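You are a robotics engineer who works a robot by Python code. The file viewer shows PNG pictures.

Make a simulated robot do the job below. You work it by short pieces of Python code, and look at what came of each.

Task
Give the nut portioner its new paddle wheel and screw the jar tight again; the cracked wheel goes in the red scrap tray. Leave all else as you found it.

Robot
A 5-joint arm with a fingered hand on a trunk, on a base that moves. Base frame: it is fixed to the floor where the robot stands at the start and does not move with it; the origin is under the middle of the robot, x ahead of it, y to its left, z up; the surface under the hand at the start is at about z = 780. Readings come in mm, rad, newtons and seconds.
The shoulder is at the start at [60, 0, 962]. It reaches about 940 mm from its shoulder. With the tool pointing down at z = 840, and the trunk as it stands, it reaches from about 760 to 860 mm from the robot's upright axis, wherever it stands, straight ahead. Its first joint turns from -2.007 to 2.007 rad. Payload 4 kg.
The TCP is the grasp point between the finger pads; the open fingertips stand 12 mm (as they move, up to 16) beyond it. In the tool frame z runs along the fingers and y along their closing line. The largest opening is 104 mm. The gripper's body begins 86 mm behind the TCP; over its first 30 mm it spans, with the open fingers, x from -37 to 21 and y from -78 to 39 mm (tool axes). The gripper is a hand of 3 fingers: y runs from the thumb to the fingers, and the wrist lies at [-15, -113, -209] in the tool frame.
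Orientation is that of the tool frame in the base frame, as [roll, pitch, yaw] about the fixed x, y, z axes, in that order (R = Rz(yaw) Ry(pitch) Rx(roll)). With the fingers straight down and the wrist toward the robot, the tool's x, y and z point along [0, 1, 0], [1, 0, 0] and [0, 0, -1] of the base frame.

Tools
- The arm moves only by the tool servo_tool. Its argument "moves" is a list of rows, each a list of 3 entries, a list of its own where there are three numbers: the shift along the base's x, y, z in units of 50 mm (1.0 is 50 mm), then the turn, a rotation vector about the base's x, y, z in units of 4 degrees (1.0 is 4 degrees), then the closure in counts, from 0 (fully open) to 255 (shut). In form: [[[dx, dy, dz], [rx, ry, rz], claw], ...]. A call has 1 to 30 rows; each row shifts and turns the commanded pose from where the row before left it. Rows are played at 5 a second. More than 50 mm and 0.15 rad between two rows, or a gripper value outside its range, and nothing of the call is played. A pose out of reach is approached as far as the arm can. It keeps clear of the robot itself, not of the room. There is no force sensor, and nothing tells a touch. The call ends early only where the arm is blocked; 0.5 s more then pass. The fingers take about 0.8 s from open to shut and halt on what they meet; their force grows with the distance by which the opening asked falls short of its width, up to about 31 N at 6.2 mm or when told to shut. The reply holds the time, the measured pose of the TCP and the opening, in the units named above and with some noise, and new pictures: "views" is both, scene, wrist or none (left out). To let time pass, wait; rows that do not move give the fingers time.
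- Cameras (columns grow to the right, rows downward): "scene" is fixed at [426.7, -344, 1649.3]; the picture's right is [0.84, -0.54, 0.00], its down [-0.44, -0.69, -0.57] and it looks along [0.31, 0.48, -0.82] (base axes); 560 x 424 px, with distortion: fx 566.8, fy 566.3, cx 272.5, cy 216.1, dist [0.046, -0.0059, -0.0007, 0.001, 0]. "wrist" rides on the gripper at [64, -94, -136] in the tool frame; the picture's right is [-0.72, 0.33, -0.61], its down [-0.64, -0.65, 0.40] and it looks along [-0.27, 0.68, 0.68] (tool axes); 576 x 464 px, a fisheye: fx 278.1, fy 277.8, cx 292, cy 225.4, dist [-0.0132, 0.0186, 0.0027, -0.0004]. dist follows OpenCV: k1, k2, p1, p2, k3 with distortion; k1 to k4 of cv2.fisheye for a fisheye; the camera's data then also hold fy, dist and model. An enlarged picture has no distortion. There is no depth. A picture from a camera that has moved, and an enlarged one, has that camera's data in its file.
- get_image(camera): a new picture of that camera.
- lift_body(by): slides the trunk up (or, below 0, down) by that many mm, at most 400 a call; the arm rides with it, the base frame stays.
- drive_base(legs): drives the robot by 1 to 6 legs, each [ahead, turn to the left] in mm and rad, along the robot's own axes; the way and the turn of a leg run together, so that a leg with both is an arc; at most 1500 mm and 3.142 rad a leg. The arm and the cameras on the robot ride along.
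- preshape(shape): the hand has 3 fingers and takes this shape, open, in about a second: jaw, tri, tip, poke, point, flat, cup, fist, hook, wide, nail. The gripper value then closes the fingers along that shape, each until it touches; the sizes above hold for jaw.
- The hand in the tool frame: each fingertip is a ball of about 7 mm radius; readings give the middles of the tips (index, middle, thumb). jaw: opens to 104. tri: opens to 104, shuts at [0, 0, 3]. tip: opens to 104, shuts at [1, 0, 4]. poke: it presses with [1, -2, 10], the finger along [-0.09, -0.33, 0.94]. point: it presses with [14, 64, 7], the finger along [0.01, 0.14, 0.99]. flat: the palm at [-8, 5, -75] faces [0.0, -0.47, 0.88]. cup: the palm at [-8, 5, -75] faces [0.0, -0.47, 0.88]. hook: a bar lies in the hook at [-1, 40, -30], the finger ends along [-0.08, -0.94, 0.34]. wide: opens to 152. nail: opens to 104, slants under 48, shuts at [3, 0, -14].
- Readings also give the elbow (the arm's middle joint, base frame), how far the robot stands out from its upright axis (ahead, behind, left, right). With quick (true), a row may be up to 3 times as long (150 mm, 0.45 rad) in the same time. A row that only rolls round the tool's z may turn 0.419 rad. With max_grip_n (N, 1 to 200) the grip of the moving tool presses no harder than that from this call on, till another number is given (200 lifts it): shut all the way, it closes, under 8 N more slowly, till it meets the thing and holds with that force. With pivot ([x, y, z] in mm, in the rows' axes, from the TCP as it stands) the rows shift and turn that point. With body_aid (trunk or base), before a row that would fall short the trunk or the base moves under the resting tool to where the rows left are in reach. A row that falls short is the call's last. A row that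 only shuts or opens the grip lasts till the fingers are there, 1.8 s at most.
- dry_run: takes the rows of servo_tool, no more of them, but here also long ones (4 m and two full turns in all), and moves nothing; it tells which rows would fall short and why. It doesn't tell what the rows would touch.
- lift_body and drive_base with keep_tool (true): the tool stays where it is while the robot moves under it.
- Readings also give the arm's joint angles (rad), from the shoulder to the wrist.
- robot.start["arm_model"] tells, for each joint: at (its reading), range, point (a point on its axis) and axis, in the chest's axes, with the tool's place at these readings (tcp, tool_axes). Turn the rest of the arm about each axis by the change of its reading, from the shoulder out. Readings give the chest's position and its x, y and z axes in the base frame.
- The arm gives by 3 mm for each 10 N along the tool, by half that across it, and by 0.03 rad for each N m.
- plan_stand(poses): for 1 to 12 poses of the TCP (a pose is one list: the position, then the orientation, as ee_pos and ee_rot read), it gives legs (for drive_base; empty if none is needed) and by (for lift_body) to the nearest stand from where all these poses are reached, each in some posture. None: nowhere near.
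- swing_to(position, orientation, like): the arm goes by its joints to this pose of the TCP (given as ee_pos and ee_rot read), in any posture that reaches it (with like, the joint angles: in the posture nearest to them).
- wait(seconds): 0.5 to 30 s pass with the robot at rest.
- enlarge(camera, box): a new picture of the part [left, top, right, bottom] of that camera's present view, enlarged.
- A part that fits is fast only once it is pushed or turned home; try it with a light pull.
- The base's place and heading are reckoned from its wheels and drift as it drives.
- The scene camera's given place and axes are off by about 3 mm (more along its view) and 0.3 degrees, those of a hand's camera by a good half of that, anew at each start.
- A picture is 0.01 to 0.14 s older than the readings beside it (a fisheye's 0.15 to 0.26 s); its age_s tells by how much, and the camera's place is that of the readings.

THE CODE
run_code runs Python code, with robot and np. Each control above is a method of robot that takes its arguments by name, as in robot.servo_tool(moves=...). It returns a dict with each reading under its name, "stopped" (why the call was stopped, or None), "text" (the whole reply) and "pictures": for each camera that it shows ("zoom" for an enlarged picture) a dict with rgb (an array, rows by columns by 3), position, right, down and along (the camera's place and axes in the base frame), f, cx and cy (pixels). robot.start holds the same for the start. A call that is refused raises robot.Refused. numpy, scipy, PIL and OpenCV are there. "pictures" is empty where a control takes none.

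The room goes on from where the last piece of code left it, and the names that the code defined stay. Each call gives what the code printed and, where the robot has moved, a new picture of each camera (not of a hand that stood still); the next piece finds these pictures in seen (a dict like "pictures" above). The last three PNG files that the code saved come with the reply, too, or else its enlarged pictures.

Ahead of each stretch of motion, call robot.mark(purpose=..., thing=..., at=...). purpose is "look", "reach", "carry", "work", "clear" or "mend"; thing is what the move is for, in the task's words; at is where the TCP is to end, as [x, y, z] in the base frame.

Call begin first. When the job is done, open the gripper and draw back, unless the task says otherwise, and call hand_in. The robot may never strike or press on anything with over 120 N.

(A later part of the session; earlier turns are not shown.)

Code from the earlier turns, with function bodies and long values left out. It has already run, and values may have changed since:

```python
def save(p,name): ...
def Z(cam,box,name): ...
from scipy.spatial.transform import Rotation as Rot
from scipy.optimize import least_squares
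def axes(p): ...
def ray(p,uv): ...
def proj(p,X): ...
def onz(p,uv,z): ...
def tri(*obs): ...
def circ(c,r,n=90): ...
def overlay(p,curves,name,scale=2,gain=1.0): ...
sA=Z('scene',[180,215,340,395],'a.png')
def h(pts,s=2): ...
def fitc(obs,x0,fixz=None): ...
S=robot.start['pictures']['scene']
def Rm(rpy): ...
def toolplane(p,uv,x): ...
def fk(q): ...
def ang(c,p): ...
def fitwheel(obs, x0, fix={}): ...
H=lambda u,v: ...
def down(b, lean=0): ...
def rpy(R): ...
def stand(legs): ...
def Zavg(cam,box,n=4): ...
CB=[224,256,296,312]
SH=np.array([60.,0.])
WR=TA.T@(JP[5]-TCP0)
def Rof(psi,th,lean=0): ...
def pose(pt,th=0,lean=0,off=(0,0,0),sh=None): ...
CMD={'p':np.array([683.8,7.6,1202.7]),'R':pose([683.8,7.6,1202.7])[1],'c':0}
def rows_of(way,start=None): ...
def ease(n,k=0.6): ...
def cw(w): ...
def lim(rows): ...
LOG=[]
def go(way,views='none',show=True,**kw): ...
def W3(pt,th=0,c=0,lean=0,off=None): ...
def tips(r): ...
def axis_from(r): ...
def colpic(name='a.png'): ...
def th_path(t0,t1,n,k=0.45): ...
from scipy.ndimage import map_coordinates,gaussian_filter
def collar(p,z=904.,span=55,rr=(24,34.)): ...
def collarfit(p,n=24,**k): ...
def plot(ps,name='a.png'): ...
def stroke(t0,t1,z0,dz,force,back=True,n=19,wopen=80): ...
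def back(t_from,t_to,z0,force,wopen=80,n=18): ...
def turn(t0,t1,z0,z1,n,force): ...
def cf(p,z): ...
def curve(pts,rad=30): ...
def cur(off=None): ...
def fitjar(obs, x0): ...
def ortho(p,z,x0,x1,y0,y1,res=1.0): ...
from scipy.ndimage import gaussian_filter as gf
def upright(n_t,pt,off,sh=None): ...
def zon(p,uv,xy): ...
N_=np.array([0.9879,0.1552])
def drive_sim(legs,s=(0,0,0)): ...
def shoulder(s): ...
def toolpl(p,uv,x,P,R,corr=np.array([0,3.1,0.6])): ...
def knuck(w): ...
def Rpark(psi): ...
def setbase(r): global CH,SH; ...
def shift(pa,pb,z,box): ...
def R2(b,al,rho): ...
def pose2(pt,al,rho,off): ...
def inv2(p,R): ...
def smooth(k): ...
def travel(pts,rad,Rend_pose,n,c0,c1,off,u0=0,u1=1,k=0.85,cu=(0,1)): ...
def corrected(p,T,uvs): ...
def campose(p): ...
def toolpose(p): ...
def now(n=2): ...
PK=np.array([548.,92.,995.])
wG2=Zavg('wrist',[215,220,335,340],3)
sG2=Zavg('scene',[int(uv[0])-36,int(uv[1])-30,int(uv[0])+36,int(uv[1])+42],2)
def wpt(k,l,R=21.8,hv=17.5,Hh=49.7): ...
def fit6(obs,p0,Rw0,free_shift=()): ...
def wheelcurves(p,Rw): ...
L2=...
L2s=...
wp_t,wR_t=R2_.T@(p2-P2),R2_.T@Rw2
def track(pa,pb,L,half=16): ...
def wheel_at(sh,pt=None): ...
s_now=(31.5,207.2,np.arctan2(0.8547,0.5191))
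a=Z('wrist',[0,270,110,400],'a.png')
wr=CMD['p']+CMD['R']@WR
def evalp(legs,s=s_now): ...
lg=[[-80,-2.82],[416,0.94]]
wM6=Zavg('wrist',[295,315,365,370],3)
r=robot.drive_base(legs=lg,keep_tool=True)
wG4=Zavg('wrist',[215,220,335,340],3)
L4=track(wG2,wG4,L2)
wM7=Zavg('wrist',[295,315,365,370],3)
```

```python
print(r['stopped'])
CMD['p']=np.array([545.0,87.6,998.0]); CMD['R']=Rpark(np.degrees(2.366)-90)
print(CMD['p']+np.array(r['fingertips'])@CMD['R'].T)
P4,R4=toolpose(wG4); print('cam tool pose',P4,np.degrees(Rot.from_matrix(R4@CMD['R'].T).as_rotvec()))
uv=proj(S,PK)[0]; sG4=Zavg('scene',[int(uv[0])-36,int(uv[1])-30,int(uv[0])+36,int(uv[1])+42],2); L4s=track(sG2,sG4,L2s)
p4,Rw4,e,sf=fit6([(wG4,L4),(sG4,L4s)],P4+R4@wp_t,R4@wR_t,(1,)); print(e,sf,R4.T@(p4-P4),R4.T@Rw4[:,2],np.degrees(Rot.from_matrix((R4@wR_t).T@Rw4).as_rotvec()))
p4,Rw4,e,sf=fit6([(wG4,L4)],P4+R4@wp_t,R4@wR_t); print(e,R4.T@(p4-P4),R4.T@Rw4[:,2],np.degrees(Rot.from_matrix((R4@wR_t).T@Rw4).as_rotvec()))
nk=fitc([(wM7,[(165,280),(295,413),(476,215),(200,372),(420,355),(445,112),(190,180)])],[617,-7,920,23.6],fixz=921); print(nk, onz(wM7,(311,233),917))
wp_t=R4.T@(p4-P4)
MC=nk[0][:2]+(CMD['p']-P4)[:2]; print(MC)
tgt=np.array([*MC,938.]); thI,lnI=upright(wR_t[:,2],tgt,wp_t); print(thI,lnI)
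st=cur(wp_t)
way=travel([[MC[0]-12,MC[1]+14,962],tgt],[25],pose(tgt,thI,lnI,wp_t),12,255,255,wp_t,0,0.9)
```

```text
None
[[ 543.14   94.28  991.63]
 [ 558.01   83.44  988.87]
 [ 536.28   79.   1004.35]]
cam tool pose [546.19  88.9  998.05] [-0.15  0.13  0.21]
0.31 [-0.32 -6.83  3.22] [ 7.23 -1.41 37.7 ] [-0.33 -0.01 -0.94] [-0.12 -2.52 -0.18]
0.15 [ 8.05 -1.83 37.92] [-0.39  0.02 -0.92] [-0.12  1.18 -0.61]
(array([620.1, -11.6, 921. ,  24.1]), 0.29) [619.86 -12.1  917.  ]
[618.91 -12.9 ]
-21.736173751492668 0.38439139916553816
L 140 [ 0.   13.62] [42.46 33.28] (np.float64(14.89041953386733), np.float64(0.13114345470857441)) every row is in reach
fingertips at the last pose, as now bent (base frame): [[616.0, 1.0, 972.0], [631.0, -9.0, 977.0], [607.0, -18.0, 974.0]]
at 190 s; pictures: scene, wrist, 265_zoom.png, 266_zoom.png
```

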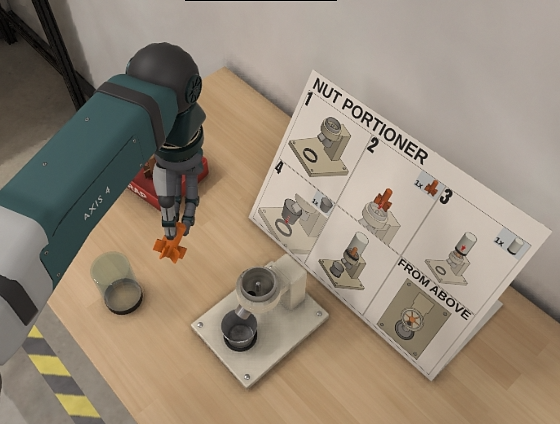

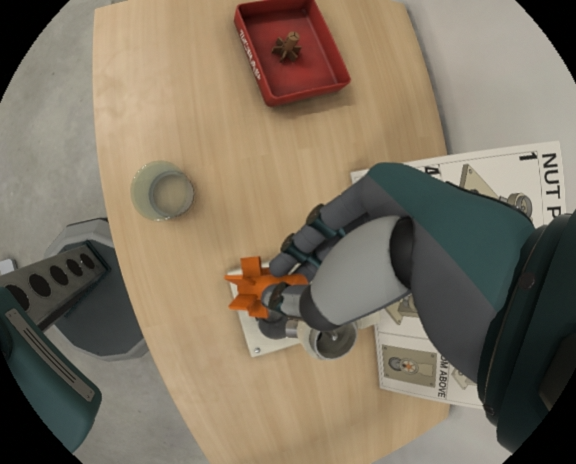

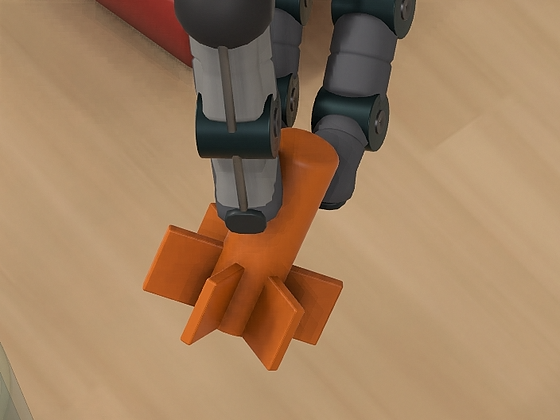

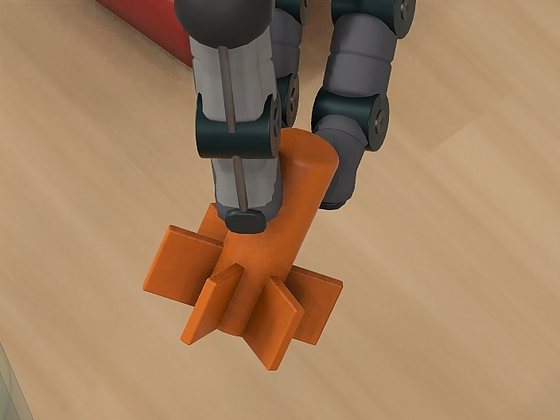

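```python
r=go(way)
wI=Zavg('wrist',[190,225,320,355],3); sI=Zavg('scene',[224,240,296,312],3)
Pi,Ri=toolpose(wI); print(Pi-CMD['p'])
overlay(wI,wheelcurves(Pi+Ri@wp_t,Ri@wR_t),'a.png');overlay(sI,[],'b.png')
```

```text
t 193.0 stop None pos [614.3, -6.9, 974.8] dp [-0.85  0.39 -1.42] dr [-0.13  0.15 -0.08] w 8.0 [[5.9, 6.0, 2.7], [-12.2, 10.9, 4.1], [0.1, -11.4, 1.9]] q [-1.311, 0.197, 0.0, 1.796, 0.0, 0.408, -0.581] chest [45.1, -161.1, 962.7]
[ 3.3   1.15 -0.68]
at 193 s; pictures: scene, wrist, a.png, b.png
```

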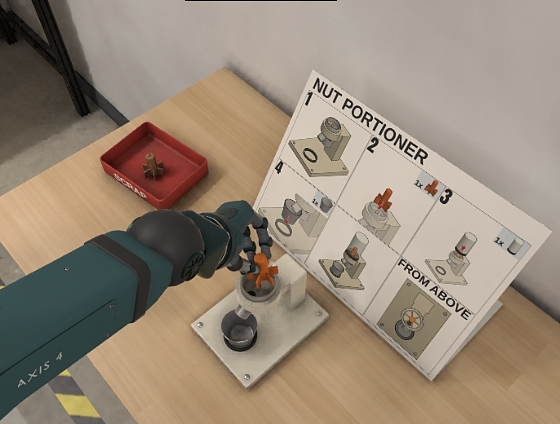

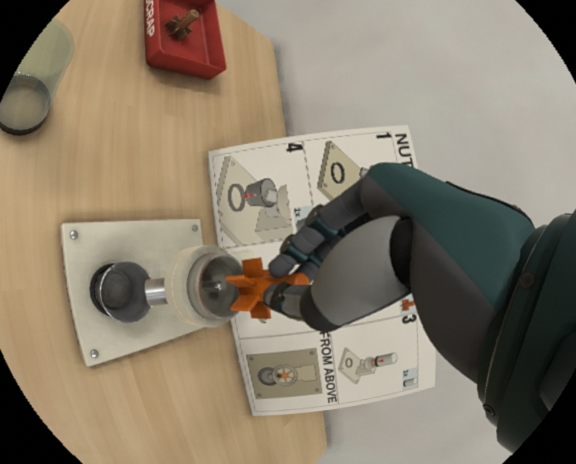

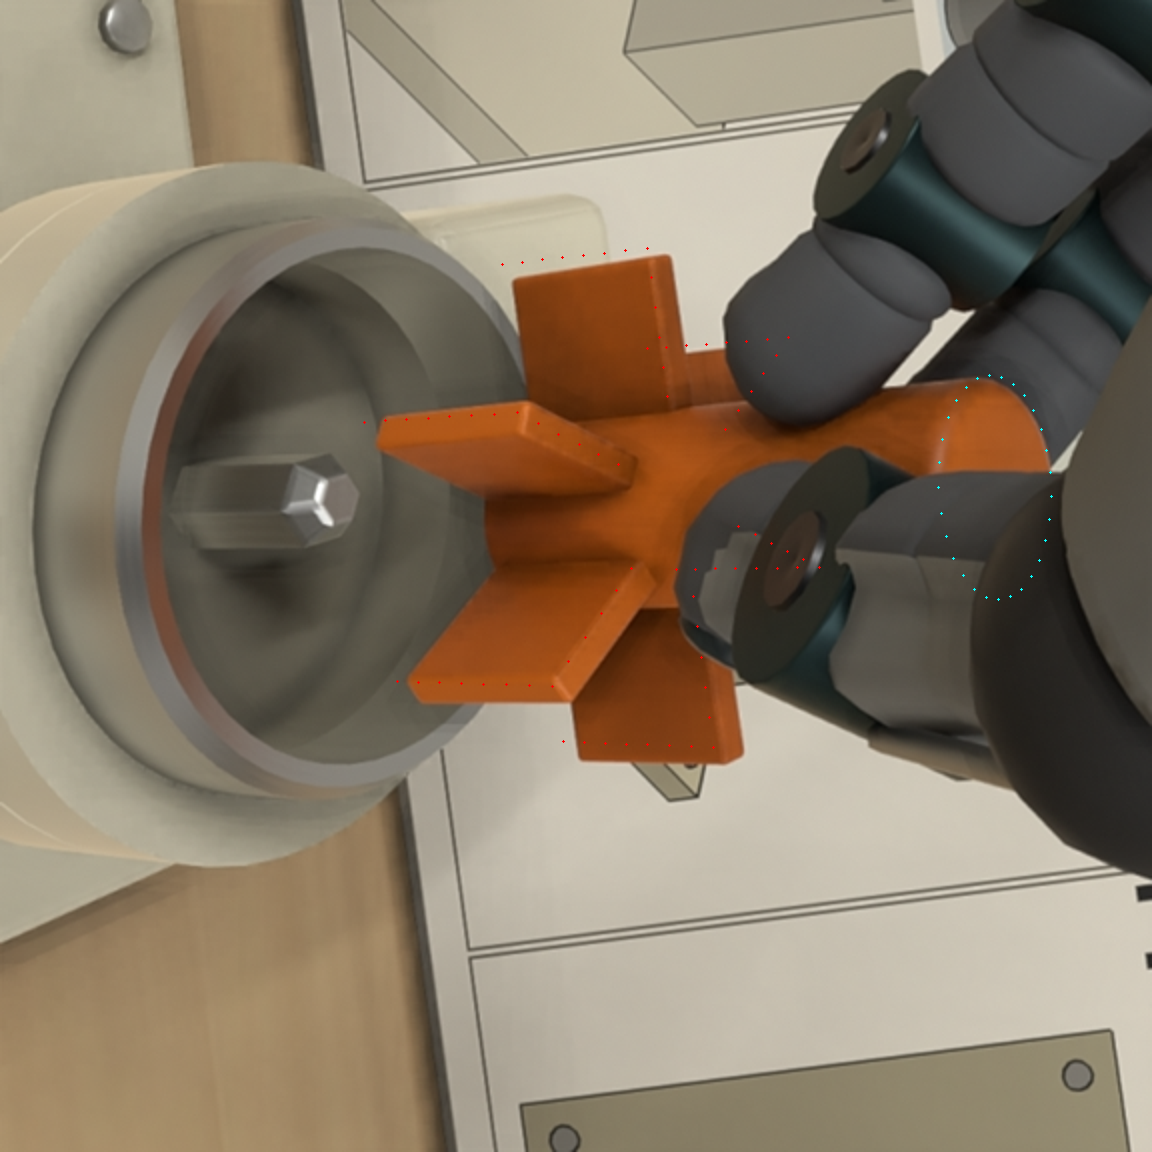

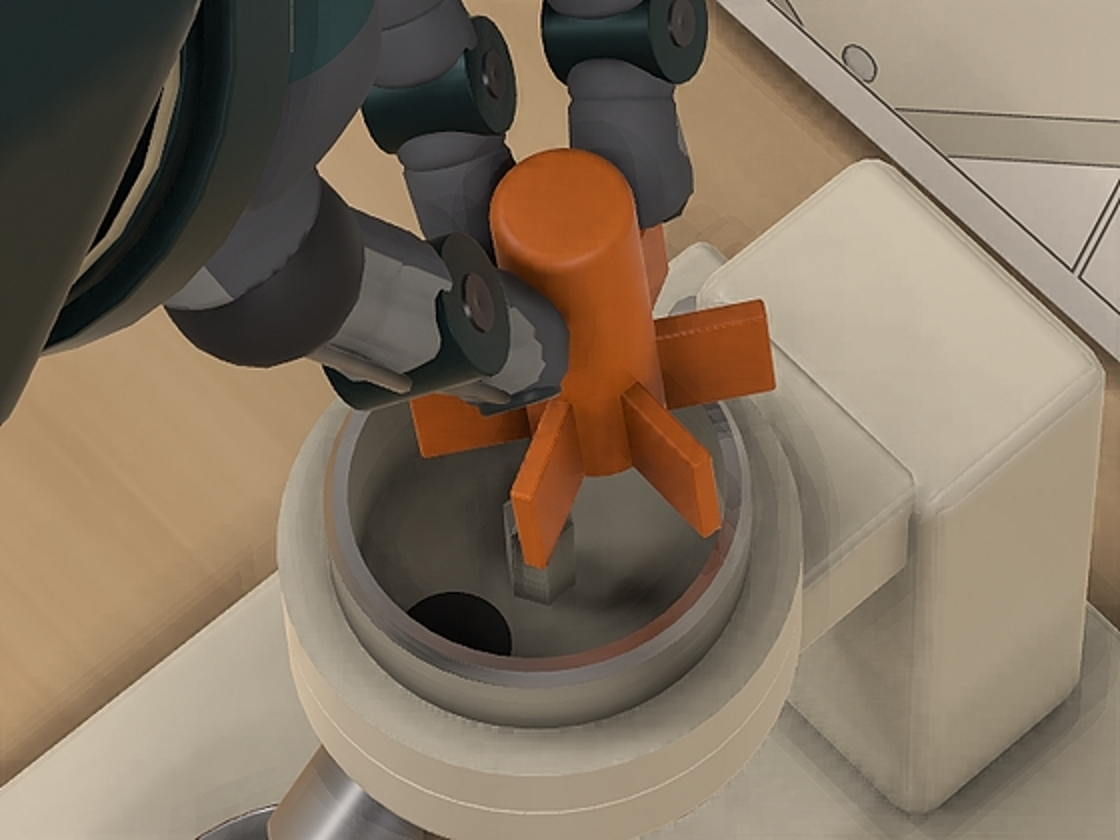

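```python
wIs=Zavg('wrist',[50,205,215,375],2)
SCR=np.array([onz(sA,uv,792.5) for uv in [(139,256),(249,377)]]); print(SCR, np.degrees(np.arctan2(*(SCR[0]-SCR[1])[1::-1])))
overlay(wIs,[],'a.png',scale=1)
nI=fitc([(wI,h([(162,530),(200,690),(330,762),(200,370),(290,268),(370,247),(470,305),(420,735)]))],[617,-7,920,23.6],fixz=920); print(nI,onz(wI,H(337,499),916.2))
def fitneck(p,pts,tip=None):
    def res(x):
        o=[np.hypot(*(onz(p,uv,x[2])[:2]-x[:2]))-23.55 for uv in pts]
        if tip is not None: o+=list(onz(p,tip,x[2]-3.8)[:2]-x[:2])
        return np.array(o)
    s=least_squares(res,[620,-10,920.]);return s.x,np.sqrt(np.mean(s.fun**2))
nkI=fitneck(wI,h([(162,530),(200,690),(330,762),(200,370),(290,268),(370,247),(470,305),(420,735)]),H(337,499)); print(nkI)
LI=[(2,'t',H(660,257)),(2,'b',H(515,283)),(3,'t',H(527,420)),(3,'b',H(380,433)),(4,'t',H(564,690)),(4,'b',H(415,692)),(5,'t',H(733,759)),(5,'b',H(582,758))]
LIs=[(0,'t',H(763,305)),(0,'b',H(774,388)),(5,'t',H(703,461)),(5,'b',H(712,532)),(4,'t',H(521,495)),(4,'b',H(534,567)),(3,'b',H(421,455)),(0,'hub',H(562,207))]
NS=np.array([621.0,-0.7,920.])
def sh_(p,d): q=dict(p);q['position']=np.array(p['position'])+d;return q
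def rep(t,res): print(t,res[0]-NS,'tilt x,y / yaw',Rot.from_matrix(res[1]).as_euler('zyx',degrees=True)[::-1],'axis',res[1][:,2].round(3),res[2])
Rz=Rot.from_euler('z',-20,degrees=True).as_matrix()
wIc=sh_(wI,NS-nkI[0])
rep('wrist',fit6([(wIc,LI)],[621,0,938],Rz)); rep('scene',fit6([(sI,LIs)],[621,0,938],Rz)); both=fit6([(wIc,LI),(sI,LIs)],[621,0,938],Rz); rep('both',both)
```

```text
[[533.86  43.52 792.5 ]
 [554.04 -71.15 792.5 ]] 99.98094616834796
(array([618.3, -11.2, 920. ,  23.4]), 0.34) [618.2  -11.03 916.2 ]
(array([619.1 , -11.24, 919.09]), np.float64(0.3123379842290093))
wrist [ 4.72 -2.3  18.72] tilt x,y / yaw [ -2.38  -1.13 -23.73] axis [-0.02  0.04  1.  ] 0.1
scene [ 6.56 -4.09 17.24] tilt x,y / yaw [ -3.31  -2.7  -22.08] axis [-0.05  0.06  1.  ] 0.23
both [ 7.38 -2.85 16.32] tilt x,y / yaw [ -2.31  -2.75 -23.33] axis [-0.05  0.04  1.  ] 0.44
at 193 s; pictures: a.png
```

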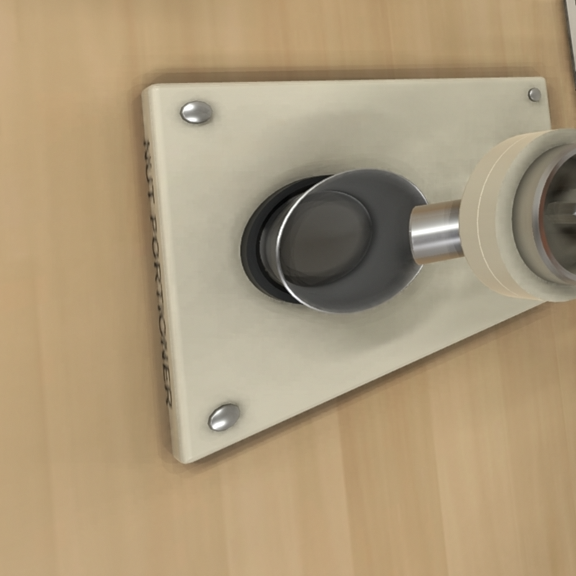

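```python
SC3=np.array([onz(sA,uv,792.5) for uv in [(139,256),(249,377),(418,230)]]); SC4=SC3[0]+SC3[2]-SC3[1]
def movecam(p,x,c0):
    Q=Rot.from_rotvec(x[3:6]).as_matrix(); q=dict(p); q['position']=c0+Q@(np.array(p['position'])-c0)+x[:3]
    for k in ('right','down','along'): q[k]=Q@np.array(p[k])
    return q
def register(pts,circles,c0=NS):
    def res(x):
        o=[]
        for p,uv,X,w in pts:
            O,d=ray(movecam(p,x,c0),uv); o+=list(w*np.cross(X-O,d))
        for p,uvs,C,rad in circles:
            q=movecam(p,x,c0); o+=[np.hypot(*(onz(q,uv,C[2])[:2]-C[:2]))-rad for uv in uvs]
        return np.r_[o,x[3:5]*100]
    s=least_squares(res,np.zeros(6)); return s.x,np.sqrt(np.mean(s.fun**2))
TIP=np.array([621.08,-0.74,916.2])
xr,e=register([(wIs,(196,112),SC3[0],0.5),(wIs,(224,417),SC3[1],0.5),(wIs,(534,95),SC4,0.5),(wI,H(337,499),TIP,2)],[(wI,h([(162,530),(200,690),(330,762),(200,370),(290,268),(370,247),(470,305),(420,735)]),NS,23.5)])
print(xr[:3],np.degrees(xr[3:]),e)
wIc=movecam(wI,xr,NS)
rep('wrist',fit6([(wIc,LI)],[621,0,938],Rz)); both=fit6([(wIc,LI),(sI,LIs)],[621,0,938],Rz); rep('both',both)
def fit9(obs,p0,Rw0):
    def res(x):
        Rw=Rot.from_rotvec(x[3:6]).as_matrix()@Rw0;o=[]
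        for p,L in obs:
            for k,l,uv in L:
                O,d=ray(p,uv); o+=list(np.cross(x[:3]+Rw@wpt(k,l,*x[6:9])-O,d))
        return np.r_[o,0.5*(x[8]-49.7)]
    s=least_squares(res,np.r_[p0,0,0,0,21.8,17.5,49.7]);x=s.x;print('dims',x[6:])
    return x[:3],Rot.from_rotvec(x[3:6]).as_matrix()@Rw0,round(float(np.sqrt(np.mean(s.fun**2))),2)
b9=fit9([(wIc,LI),(sI,LIs)],[621,0,938],Rz); rep('b9',b9)
overlay(wIc,wheelcurves(*b9[:2])+[circ(NS,23.5),[TIP]],'a.png');overlay(sI,wheelcurves(*b9[:2])+[circ(NS,23.5),[TIP]],'b.png')
```

```text
[ 2.34 10.49  0.08] [-0.18 -0.02  1.71] 0.24947738312465267
wrist [ 5.54 -2.2  17.93] tilt x,y / yaw [ -2.52  -1.22 -22.02] axis [-0.02  0.04  1.  ] 0.1
both [ 7.24 -2.82 16.25] tilt x,y / yaw [ -2.55  -2.48 -22.57] axis [-0.04  0.04  1.  ] 0.42
dims [21.96 18.68 49.21]
b9 [ 7.4  -2.79 15.72] tilt x,y / yaw [ -2.59  -2.82 -22.71] axis [-0.05  0.04  1.  ] 0.35
at 193 s; pictures: a.png, b.png
```

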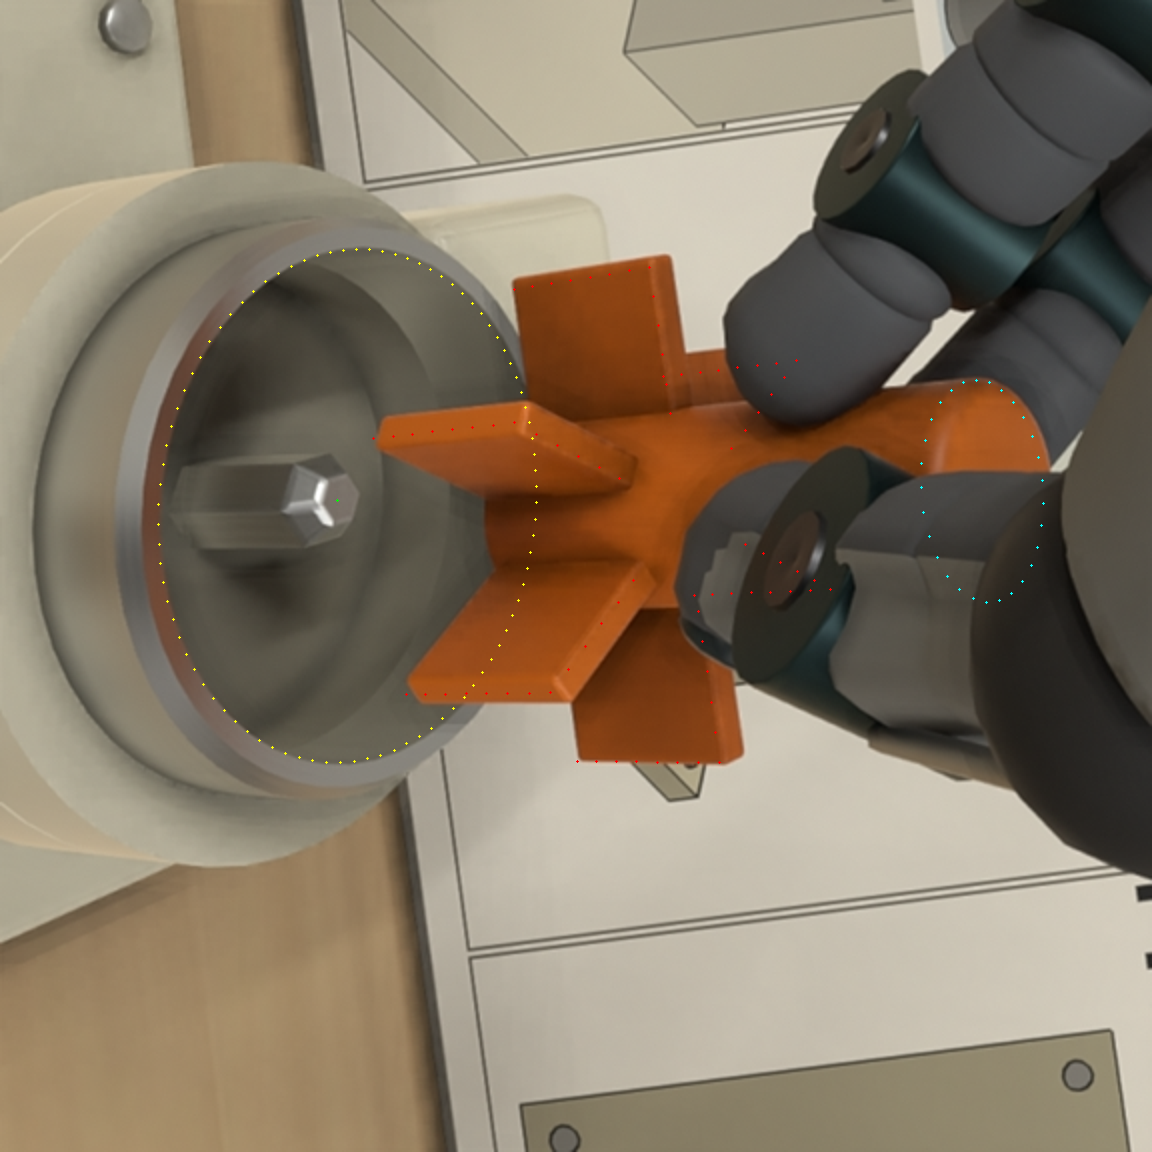

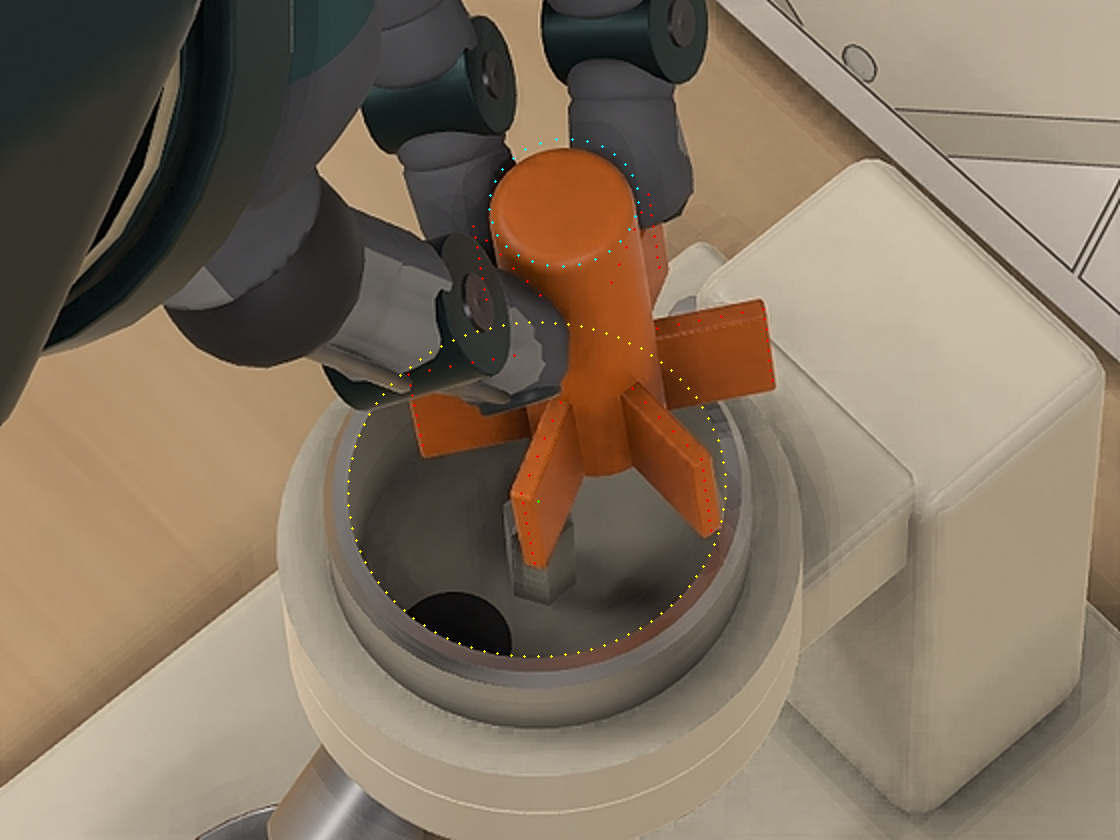

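```python
QD=Rot.from_euler('z',-1.7,degrees=True).as_matrix()   # scene frame -> readings frame
pw=(b9[0]+both[0])/2
cw_=cur(wp_t); newp=cw_+QD@(np.array([*TIP[:2],925.])-pw); print(cw_,newp)
th0=thI; thI=-20.8
way=[W3(cw_+(newp-cw_)*np.array([min(1,s*1.3),min(1,s*1.3),s]),th0+(thI-th0)*s,255,lnI,wp_t) for s in ease(5,0.8)]
r=go(way)
def look2(tag=''):
    global wI2,sI2
    wI2=Zavg('wrist',[190,225,320,355],3); sI2=Zavg('scene',[224,240,296,312],3)
    overlay(wI2,[],'a.png');overlay(sI2,[],'b.png'); print(toolpose(wI2)[0]-CMD['p'])
look2()
```

```text
[618.91 -12.9  938.  ] [611.76  -9.92 927.02]
t 194.5 stop None pos [609.3, -5.0, 965.8] dp [ 0.8  -0.29  0.46] dr [-0.22  0.05 -0.01] w 8.0 [[5.9, 6.0, 2.7], [-12.2, 10.9, 4.1], [0.1, -11.4, 1.9]] q [-1.318, 0.194, 0.0, 1.831, 0.0, 0.384, -0.562] chest [45.0, -161.1, 962.7]
[2.02 1.63 0.82]
at 194 s; pictures: scene, wrist, a.png, b.png
```

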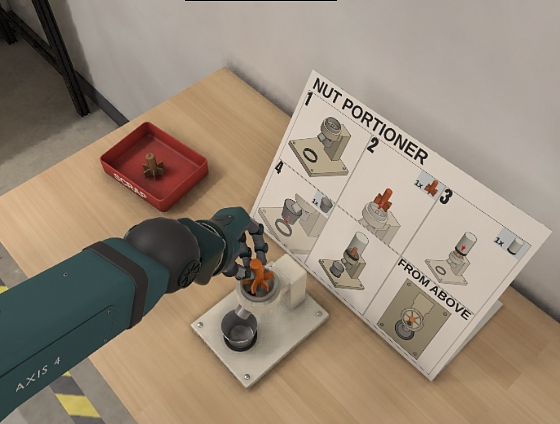

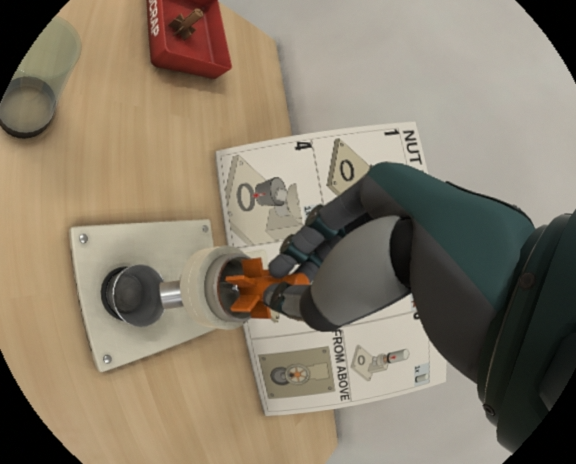

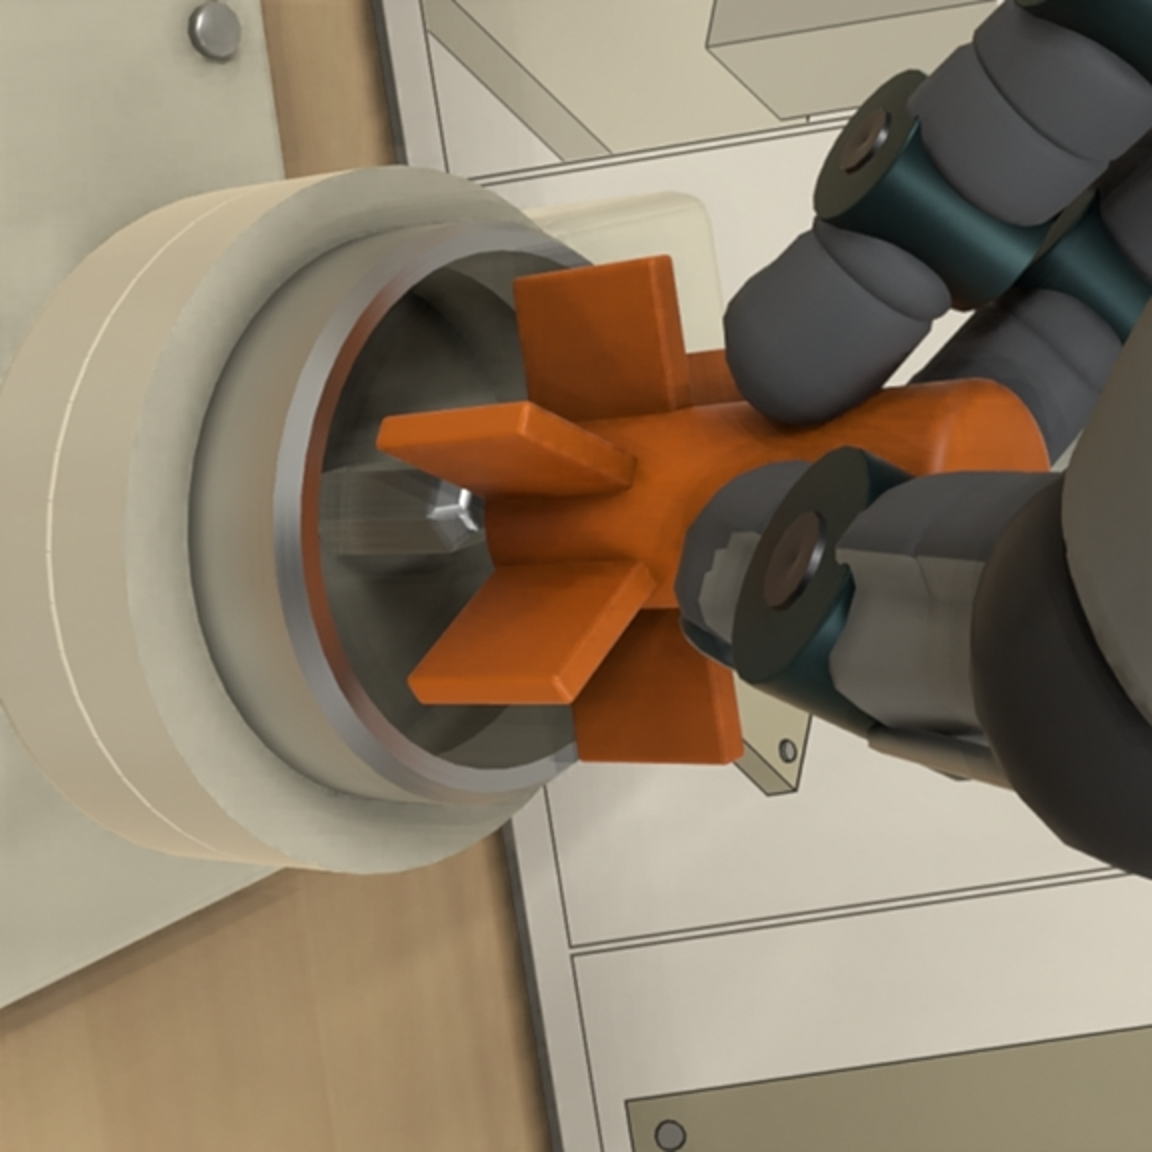

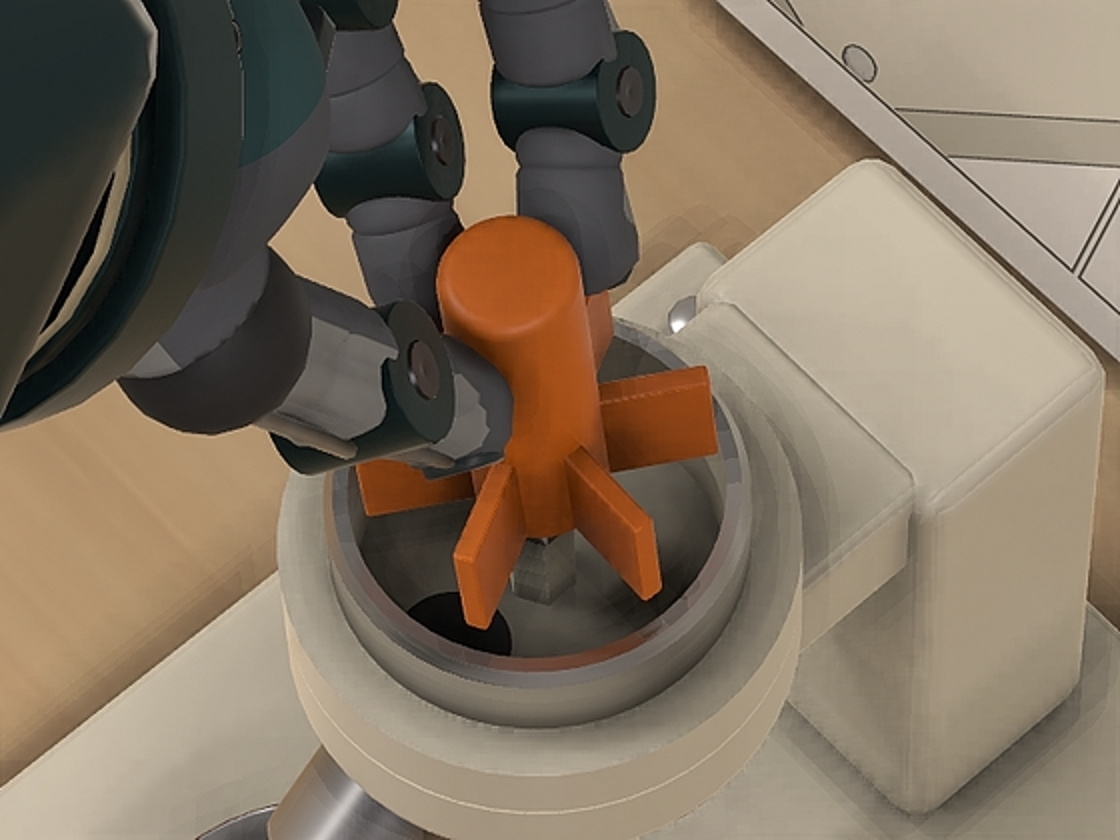

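```python
def neckedge(p,C,rad,angs,span=1.5):
    "find the inner rim of the neck near its predicted place"
    g=gf(np.array(p['rgb'],float).mean(2),0.8);out=[];rs=np.arange(rad-span,rad+span,0.03)
    for a in np.radians(angs):
        uv=proj(p,np.c_[C[0]+rs*np.cos(a),C[1]+rs*np.sin(a),np.full(len(rs),C[2])]);v=map_coordinates(g,[uv[:,1],uv[:,0]],order=1);i=np.argmax(np.gradient(gf(v,2)));out.append(tuple(uv[i]))
    return out
wq=movecam(wI2,xr,NS)
pts=h([(318,520),(345,670),(490,768),(555,752),(350,370),(410,285),(490,251),(560,262)])
def res(x):
    q=sh_(wq,x); return np.r_[[np.hypot(*(onz(q,uv,920)[:2]-NS[:2]))-23.5 for uv in pts],0.3*(x@wq['along'])]
s=least_squares(res,np.zeros(3));print(s.x,np.sqrt(np.mean(s.fun**2))); wq=sh_(wq,s.x)
LI2=track(wI,wI2,LI); print([np.subtract(a[2],b[2]).tolist() for a,b in zip(LI2,LI)])
LI2s=[(0,'t',H(706,371)),(0,'b',H(716,452)),(5,'t',H(646,524)),(5,'b',H(653,594)),(4,'t',H(464,557)),(4,'b',H(477,626)),(3,'b',H(365,513)),(0,'hub',H(510,275))]
rep('wrist',fit6([(wq,LI)],[621,0,925],Rz));rep('scene',fit6([(sI2,LI2s)],[621,0,925],Rz))
b2=fit6([(wq,LI),(sI2,LI2s)],[621,0,925],Rz);rep('both',b2); b9=fit9([(wq,LI),(sI2,LI2s)],[621,0,925],Rz); rep('b9',b9)
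overlay(wq,wheelcurves(*b2[:2])+[circ(NS,23.5),[TIP]],'a.png')
```

```text
[ 1.49 -2.38 -2.46] 0.3653605156512875
[[0.0, 0.0], [0.0, 0.0], [0.0, 0.0], [0.0, 0.0], [0.0, 1.0], [0.0, 0.0], [1.0, 0.0], [0.0, 0.0]]
wrist [-1.42 -1.39  5.95] tilt x,y / yaw [ -1.88  -0.63 -22.44] axis [-0.01  0.03  1.  ] 0.1
scene [-0.38 -1.62  4.79] tilt x,y / yaw [ -2.6   -1.98 -22.35] axis [-0.04  0.04  1.  ] 0.25
both [-0.44 -1.58  5.27] tilt x,y / yaw [ -2.12  -1.76 -22.51] axis [-0.03  0.04  1.  ] 0.23
dims [21.84 18.39 49.41]
b9 [-0.32 -1.56  4.85] tilt x,y / yaw [ -2.12  -2.06 -22.62] axis [-0.04  0.04  1.  ] 0.17
at 194 s; pictures: a.png
```

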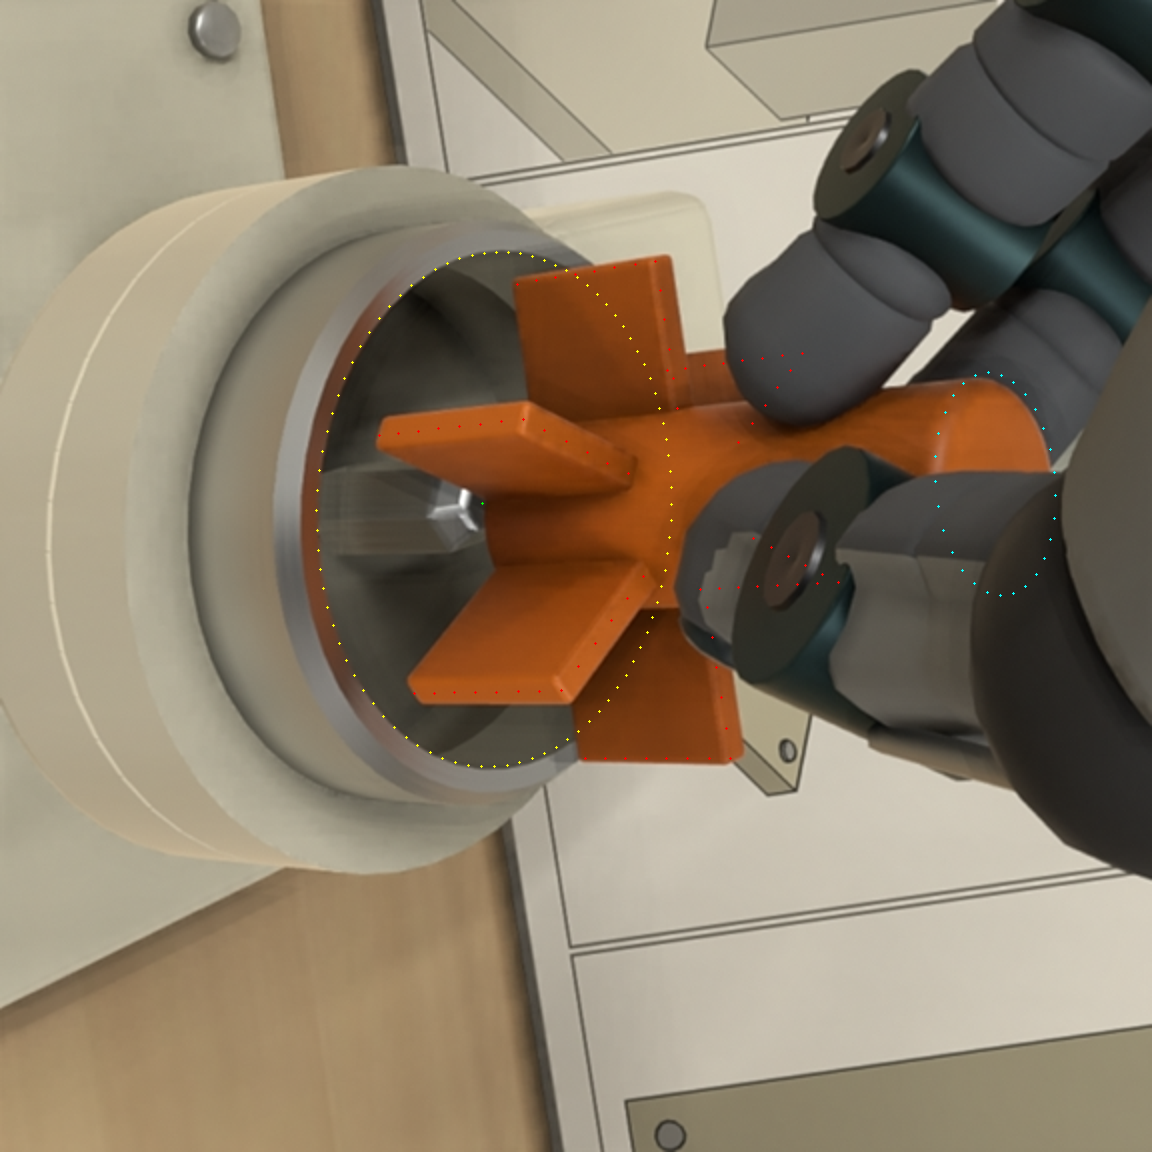

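```python
robot.mark(purpose='work',thing='new paddle wheel',at=(CMD['p']+[1.8,0,-28]).tolist())
c0_=cur(wp_t)
way=[W3(c0_+d,thI,255,lnI,wp_t) for d in np.array([[0.4,0.9,-0.8],[0.6,1.5,-2.5],[0.6,1.5,-5],[0.6,1.4,-8],[0.6,1.3,-11],[0.7,1.2,-13.5],[0.8,1.1,-15]])]
r=go(way); look2()
```

```text
t 196.2 stop None pos [608.3, -3.5, 952.0] dp [-0.99  0.11  1.66] dr [-0.22  0.05 -0.09] w 8.0 [[5.9, 6.0, 2.7], [-12.2, 10.9, 4.1], [0.1, -11.4, 1.9]] q [-1.319, 0.211, 0.0, 1.852, 0.0, 0.344, -0.56] chest [44.9, -161.1, 962.7]
[ 2.58 -0.34  0.6 ]
at 196 s; pictures: scene, wrist, a.png, b.png
```

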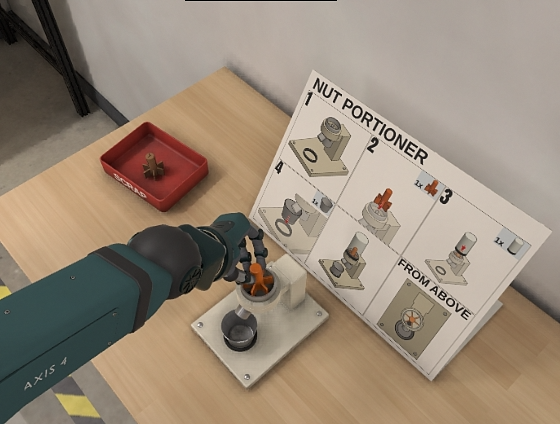

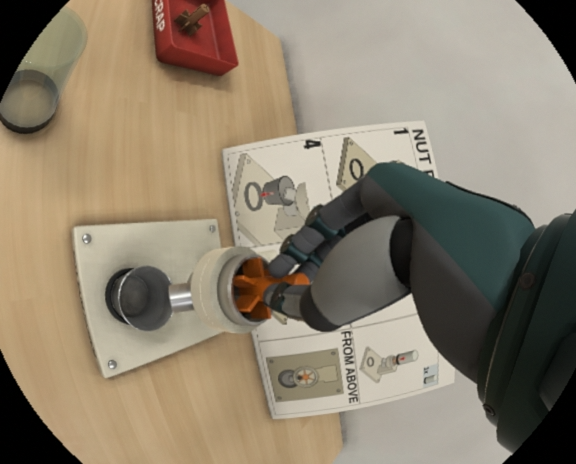

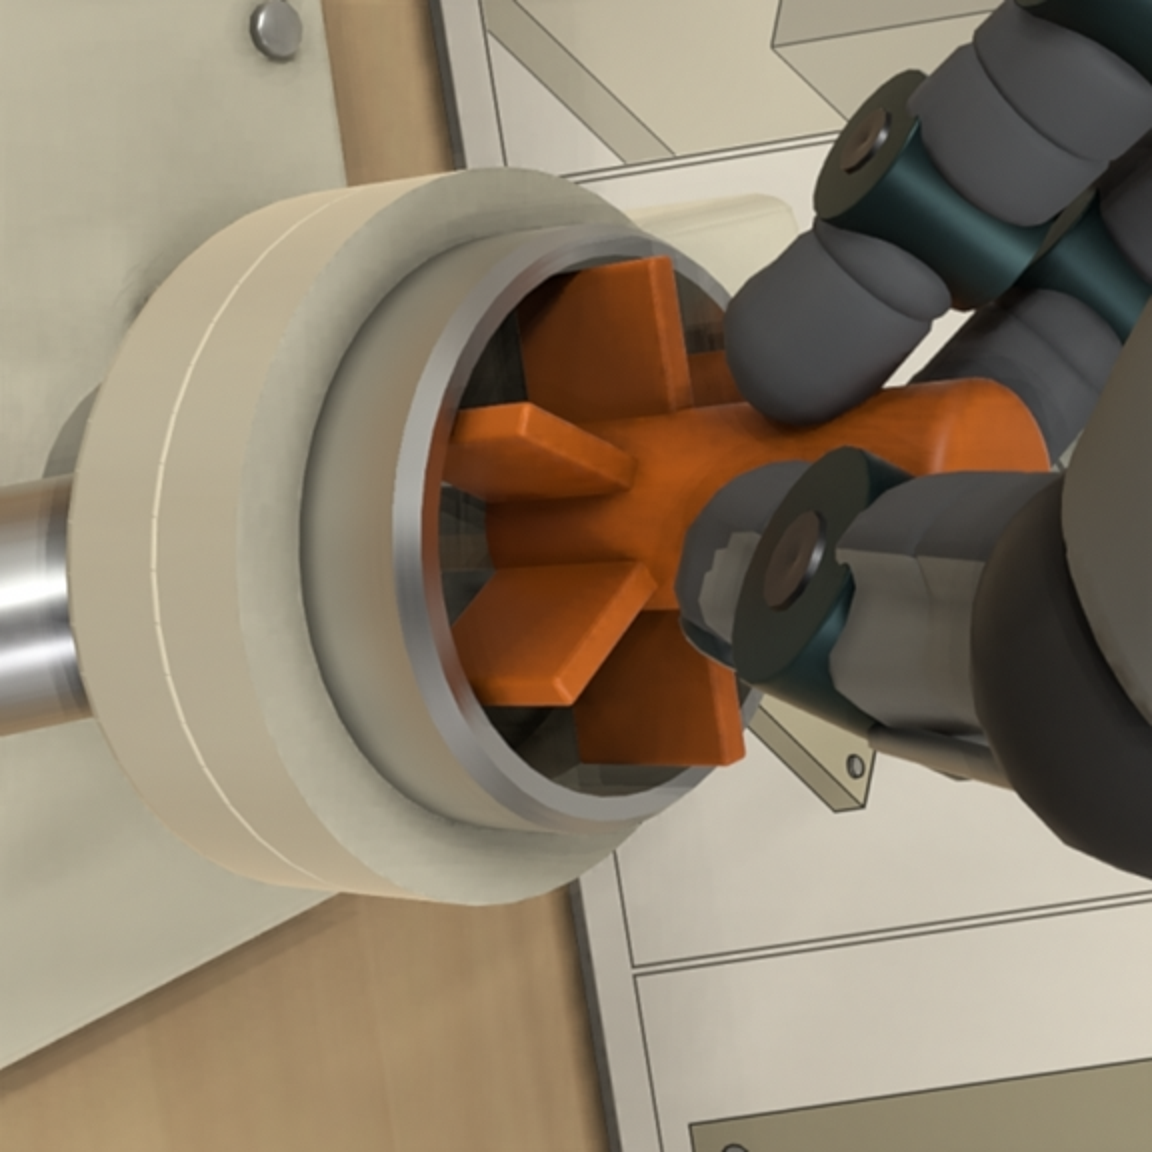

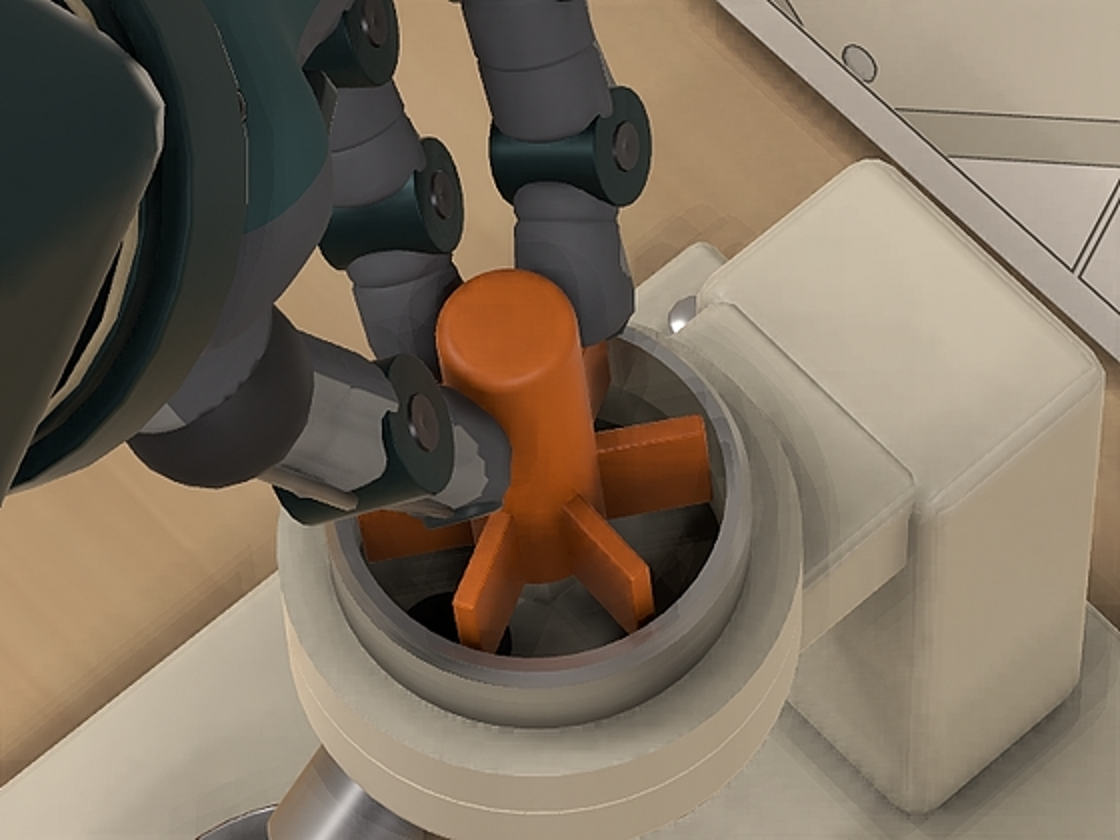

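```python
c1_=cur(wp_t)
way=[W3(c1_+d,thI,255,lnI,wp_t) for d in np.array([[0.3,-0.3,-2],[0.6,-0.7,-5],[1.0,-1.1,-8],[1.3,-1.4,-11],[1.4,-1.5,-13.5],[1.4,-1.5,-15.5],[1.4,-1.5,-16.5]])]
r=go(way); look2()
sK=Zavg('scene',CB,3); overlay(sK,[circ([621.2,-0.6,947.2],8.5)],'b.png')
```

```text
t 198.1 stop None pos [611.4, -4.1, 937.6] dp [0.69 1.   3.76] dr [ 0.02 -0.33  0.16] w 7.0 [[6.3, 4.8, 2.6], [-10.6, 11.9, 5.4], [-0.3, -11.0, 2.6]] q [-1.316, 0.229, 0.0, 1.871, 0.0, 0.305, -0.562] chest [44.6, -161.3, 962.8]
[1.87 0.93 4.34]
at 198 s; pictures: scene, wrist, a.png, b.png
```

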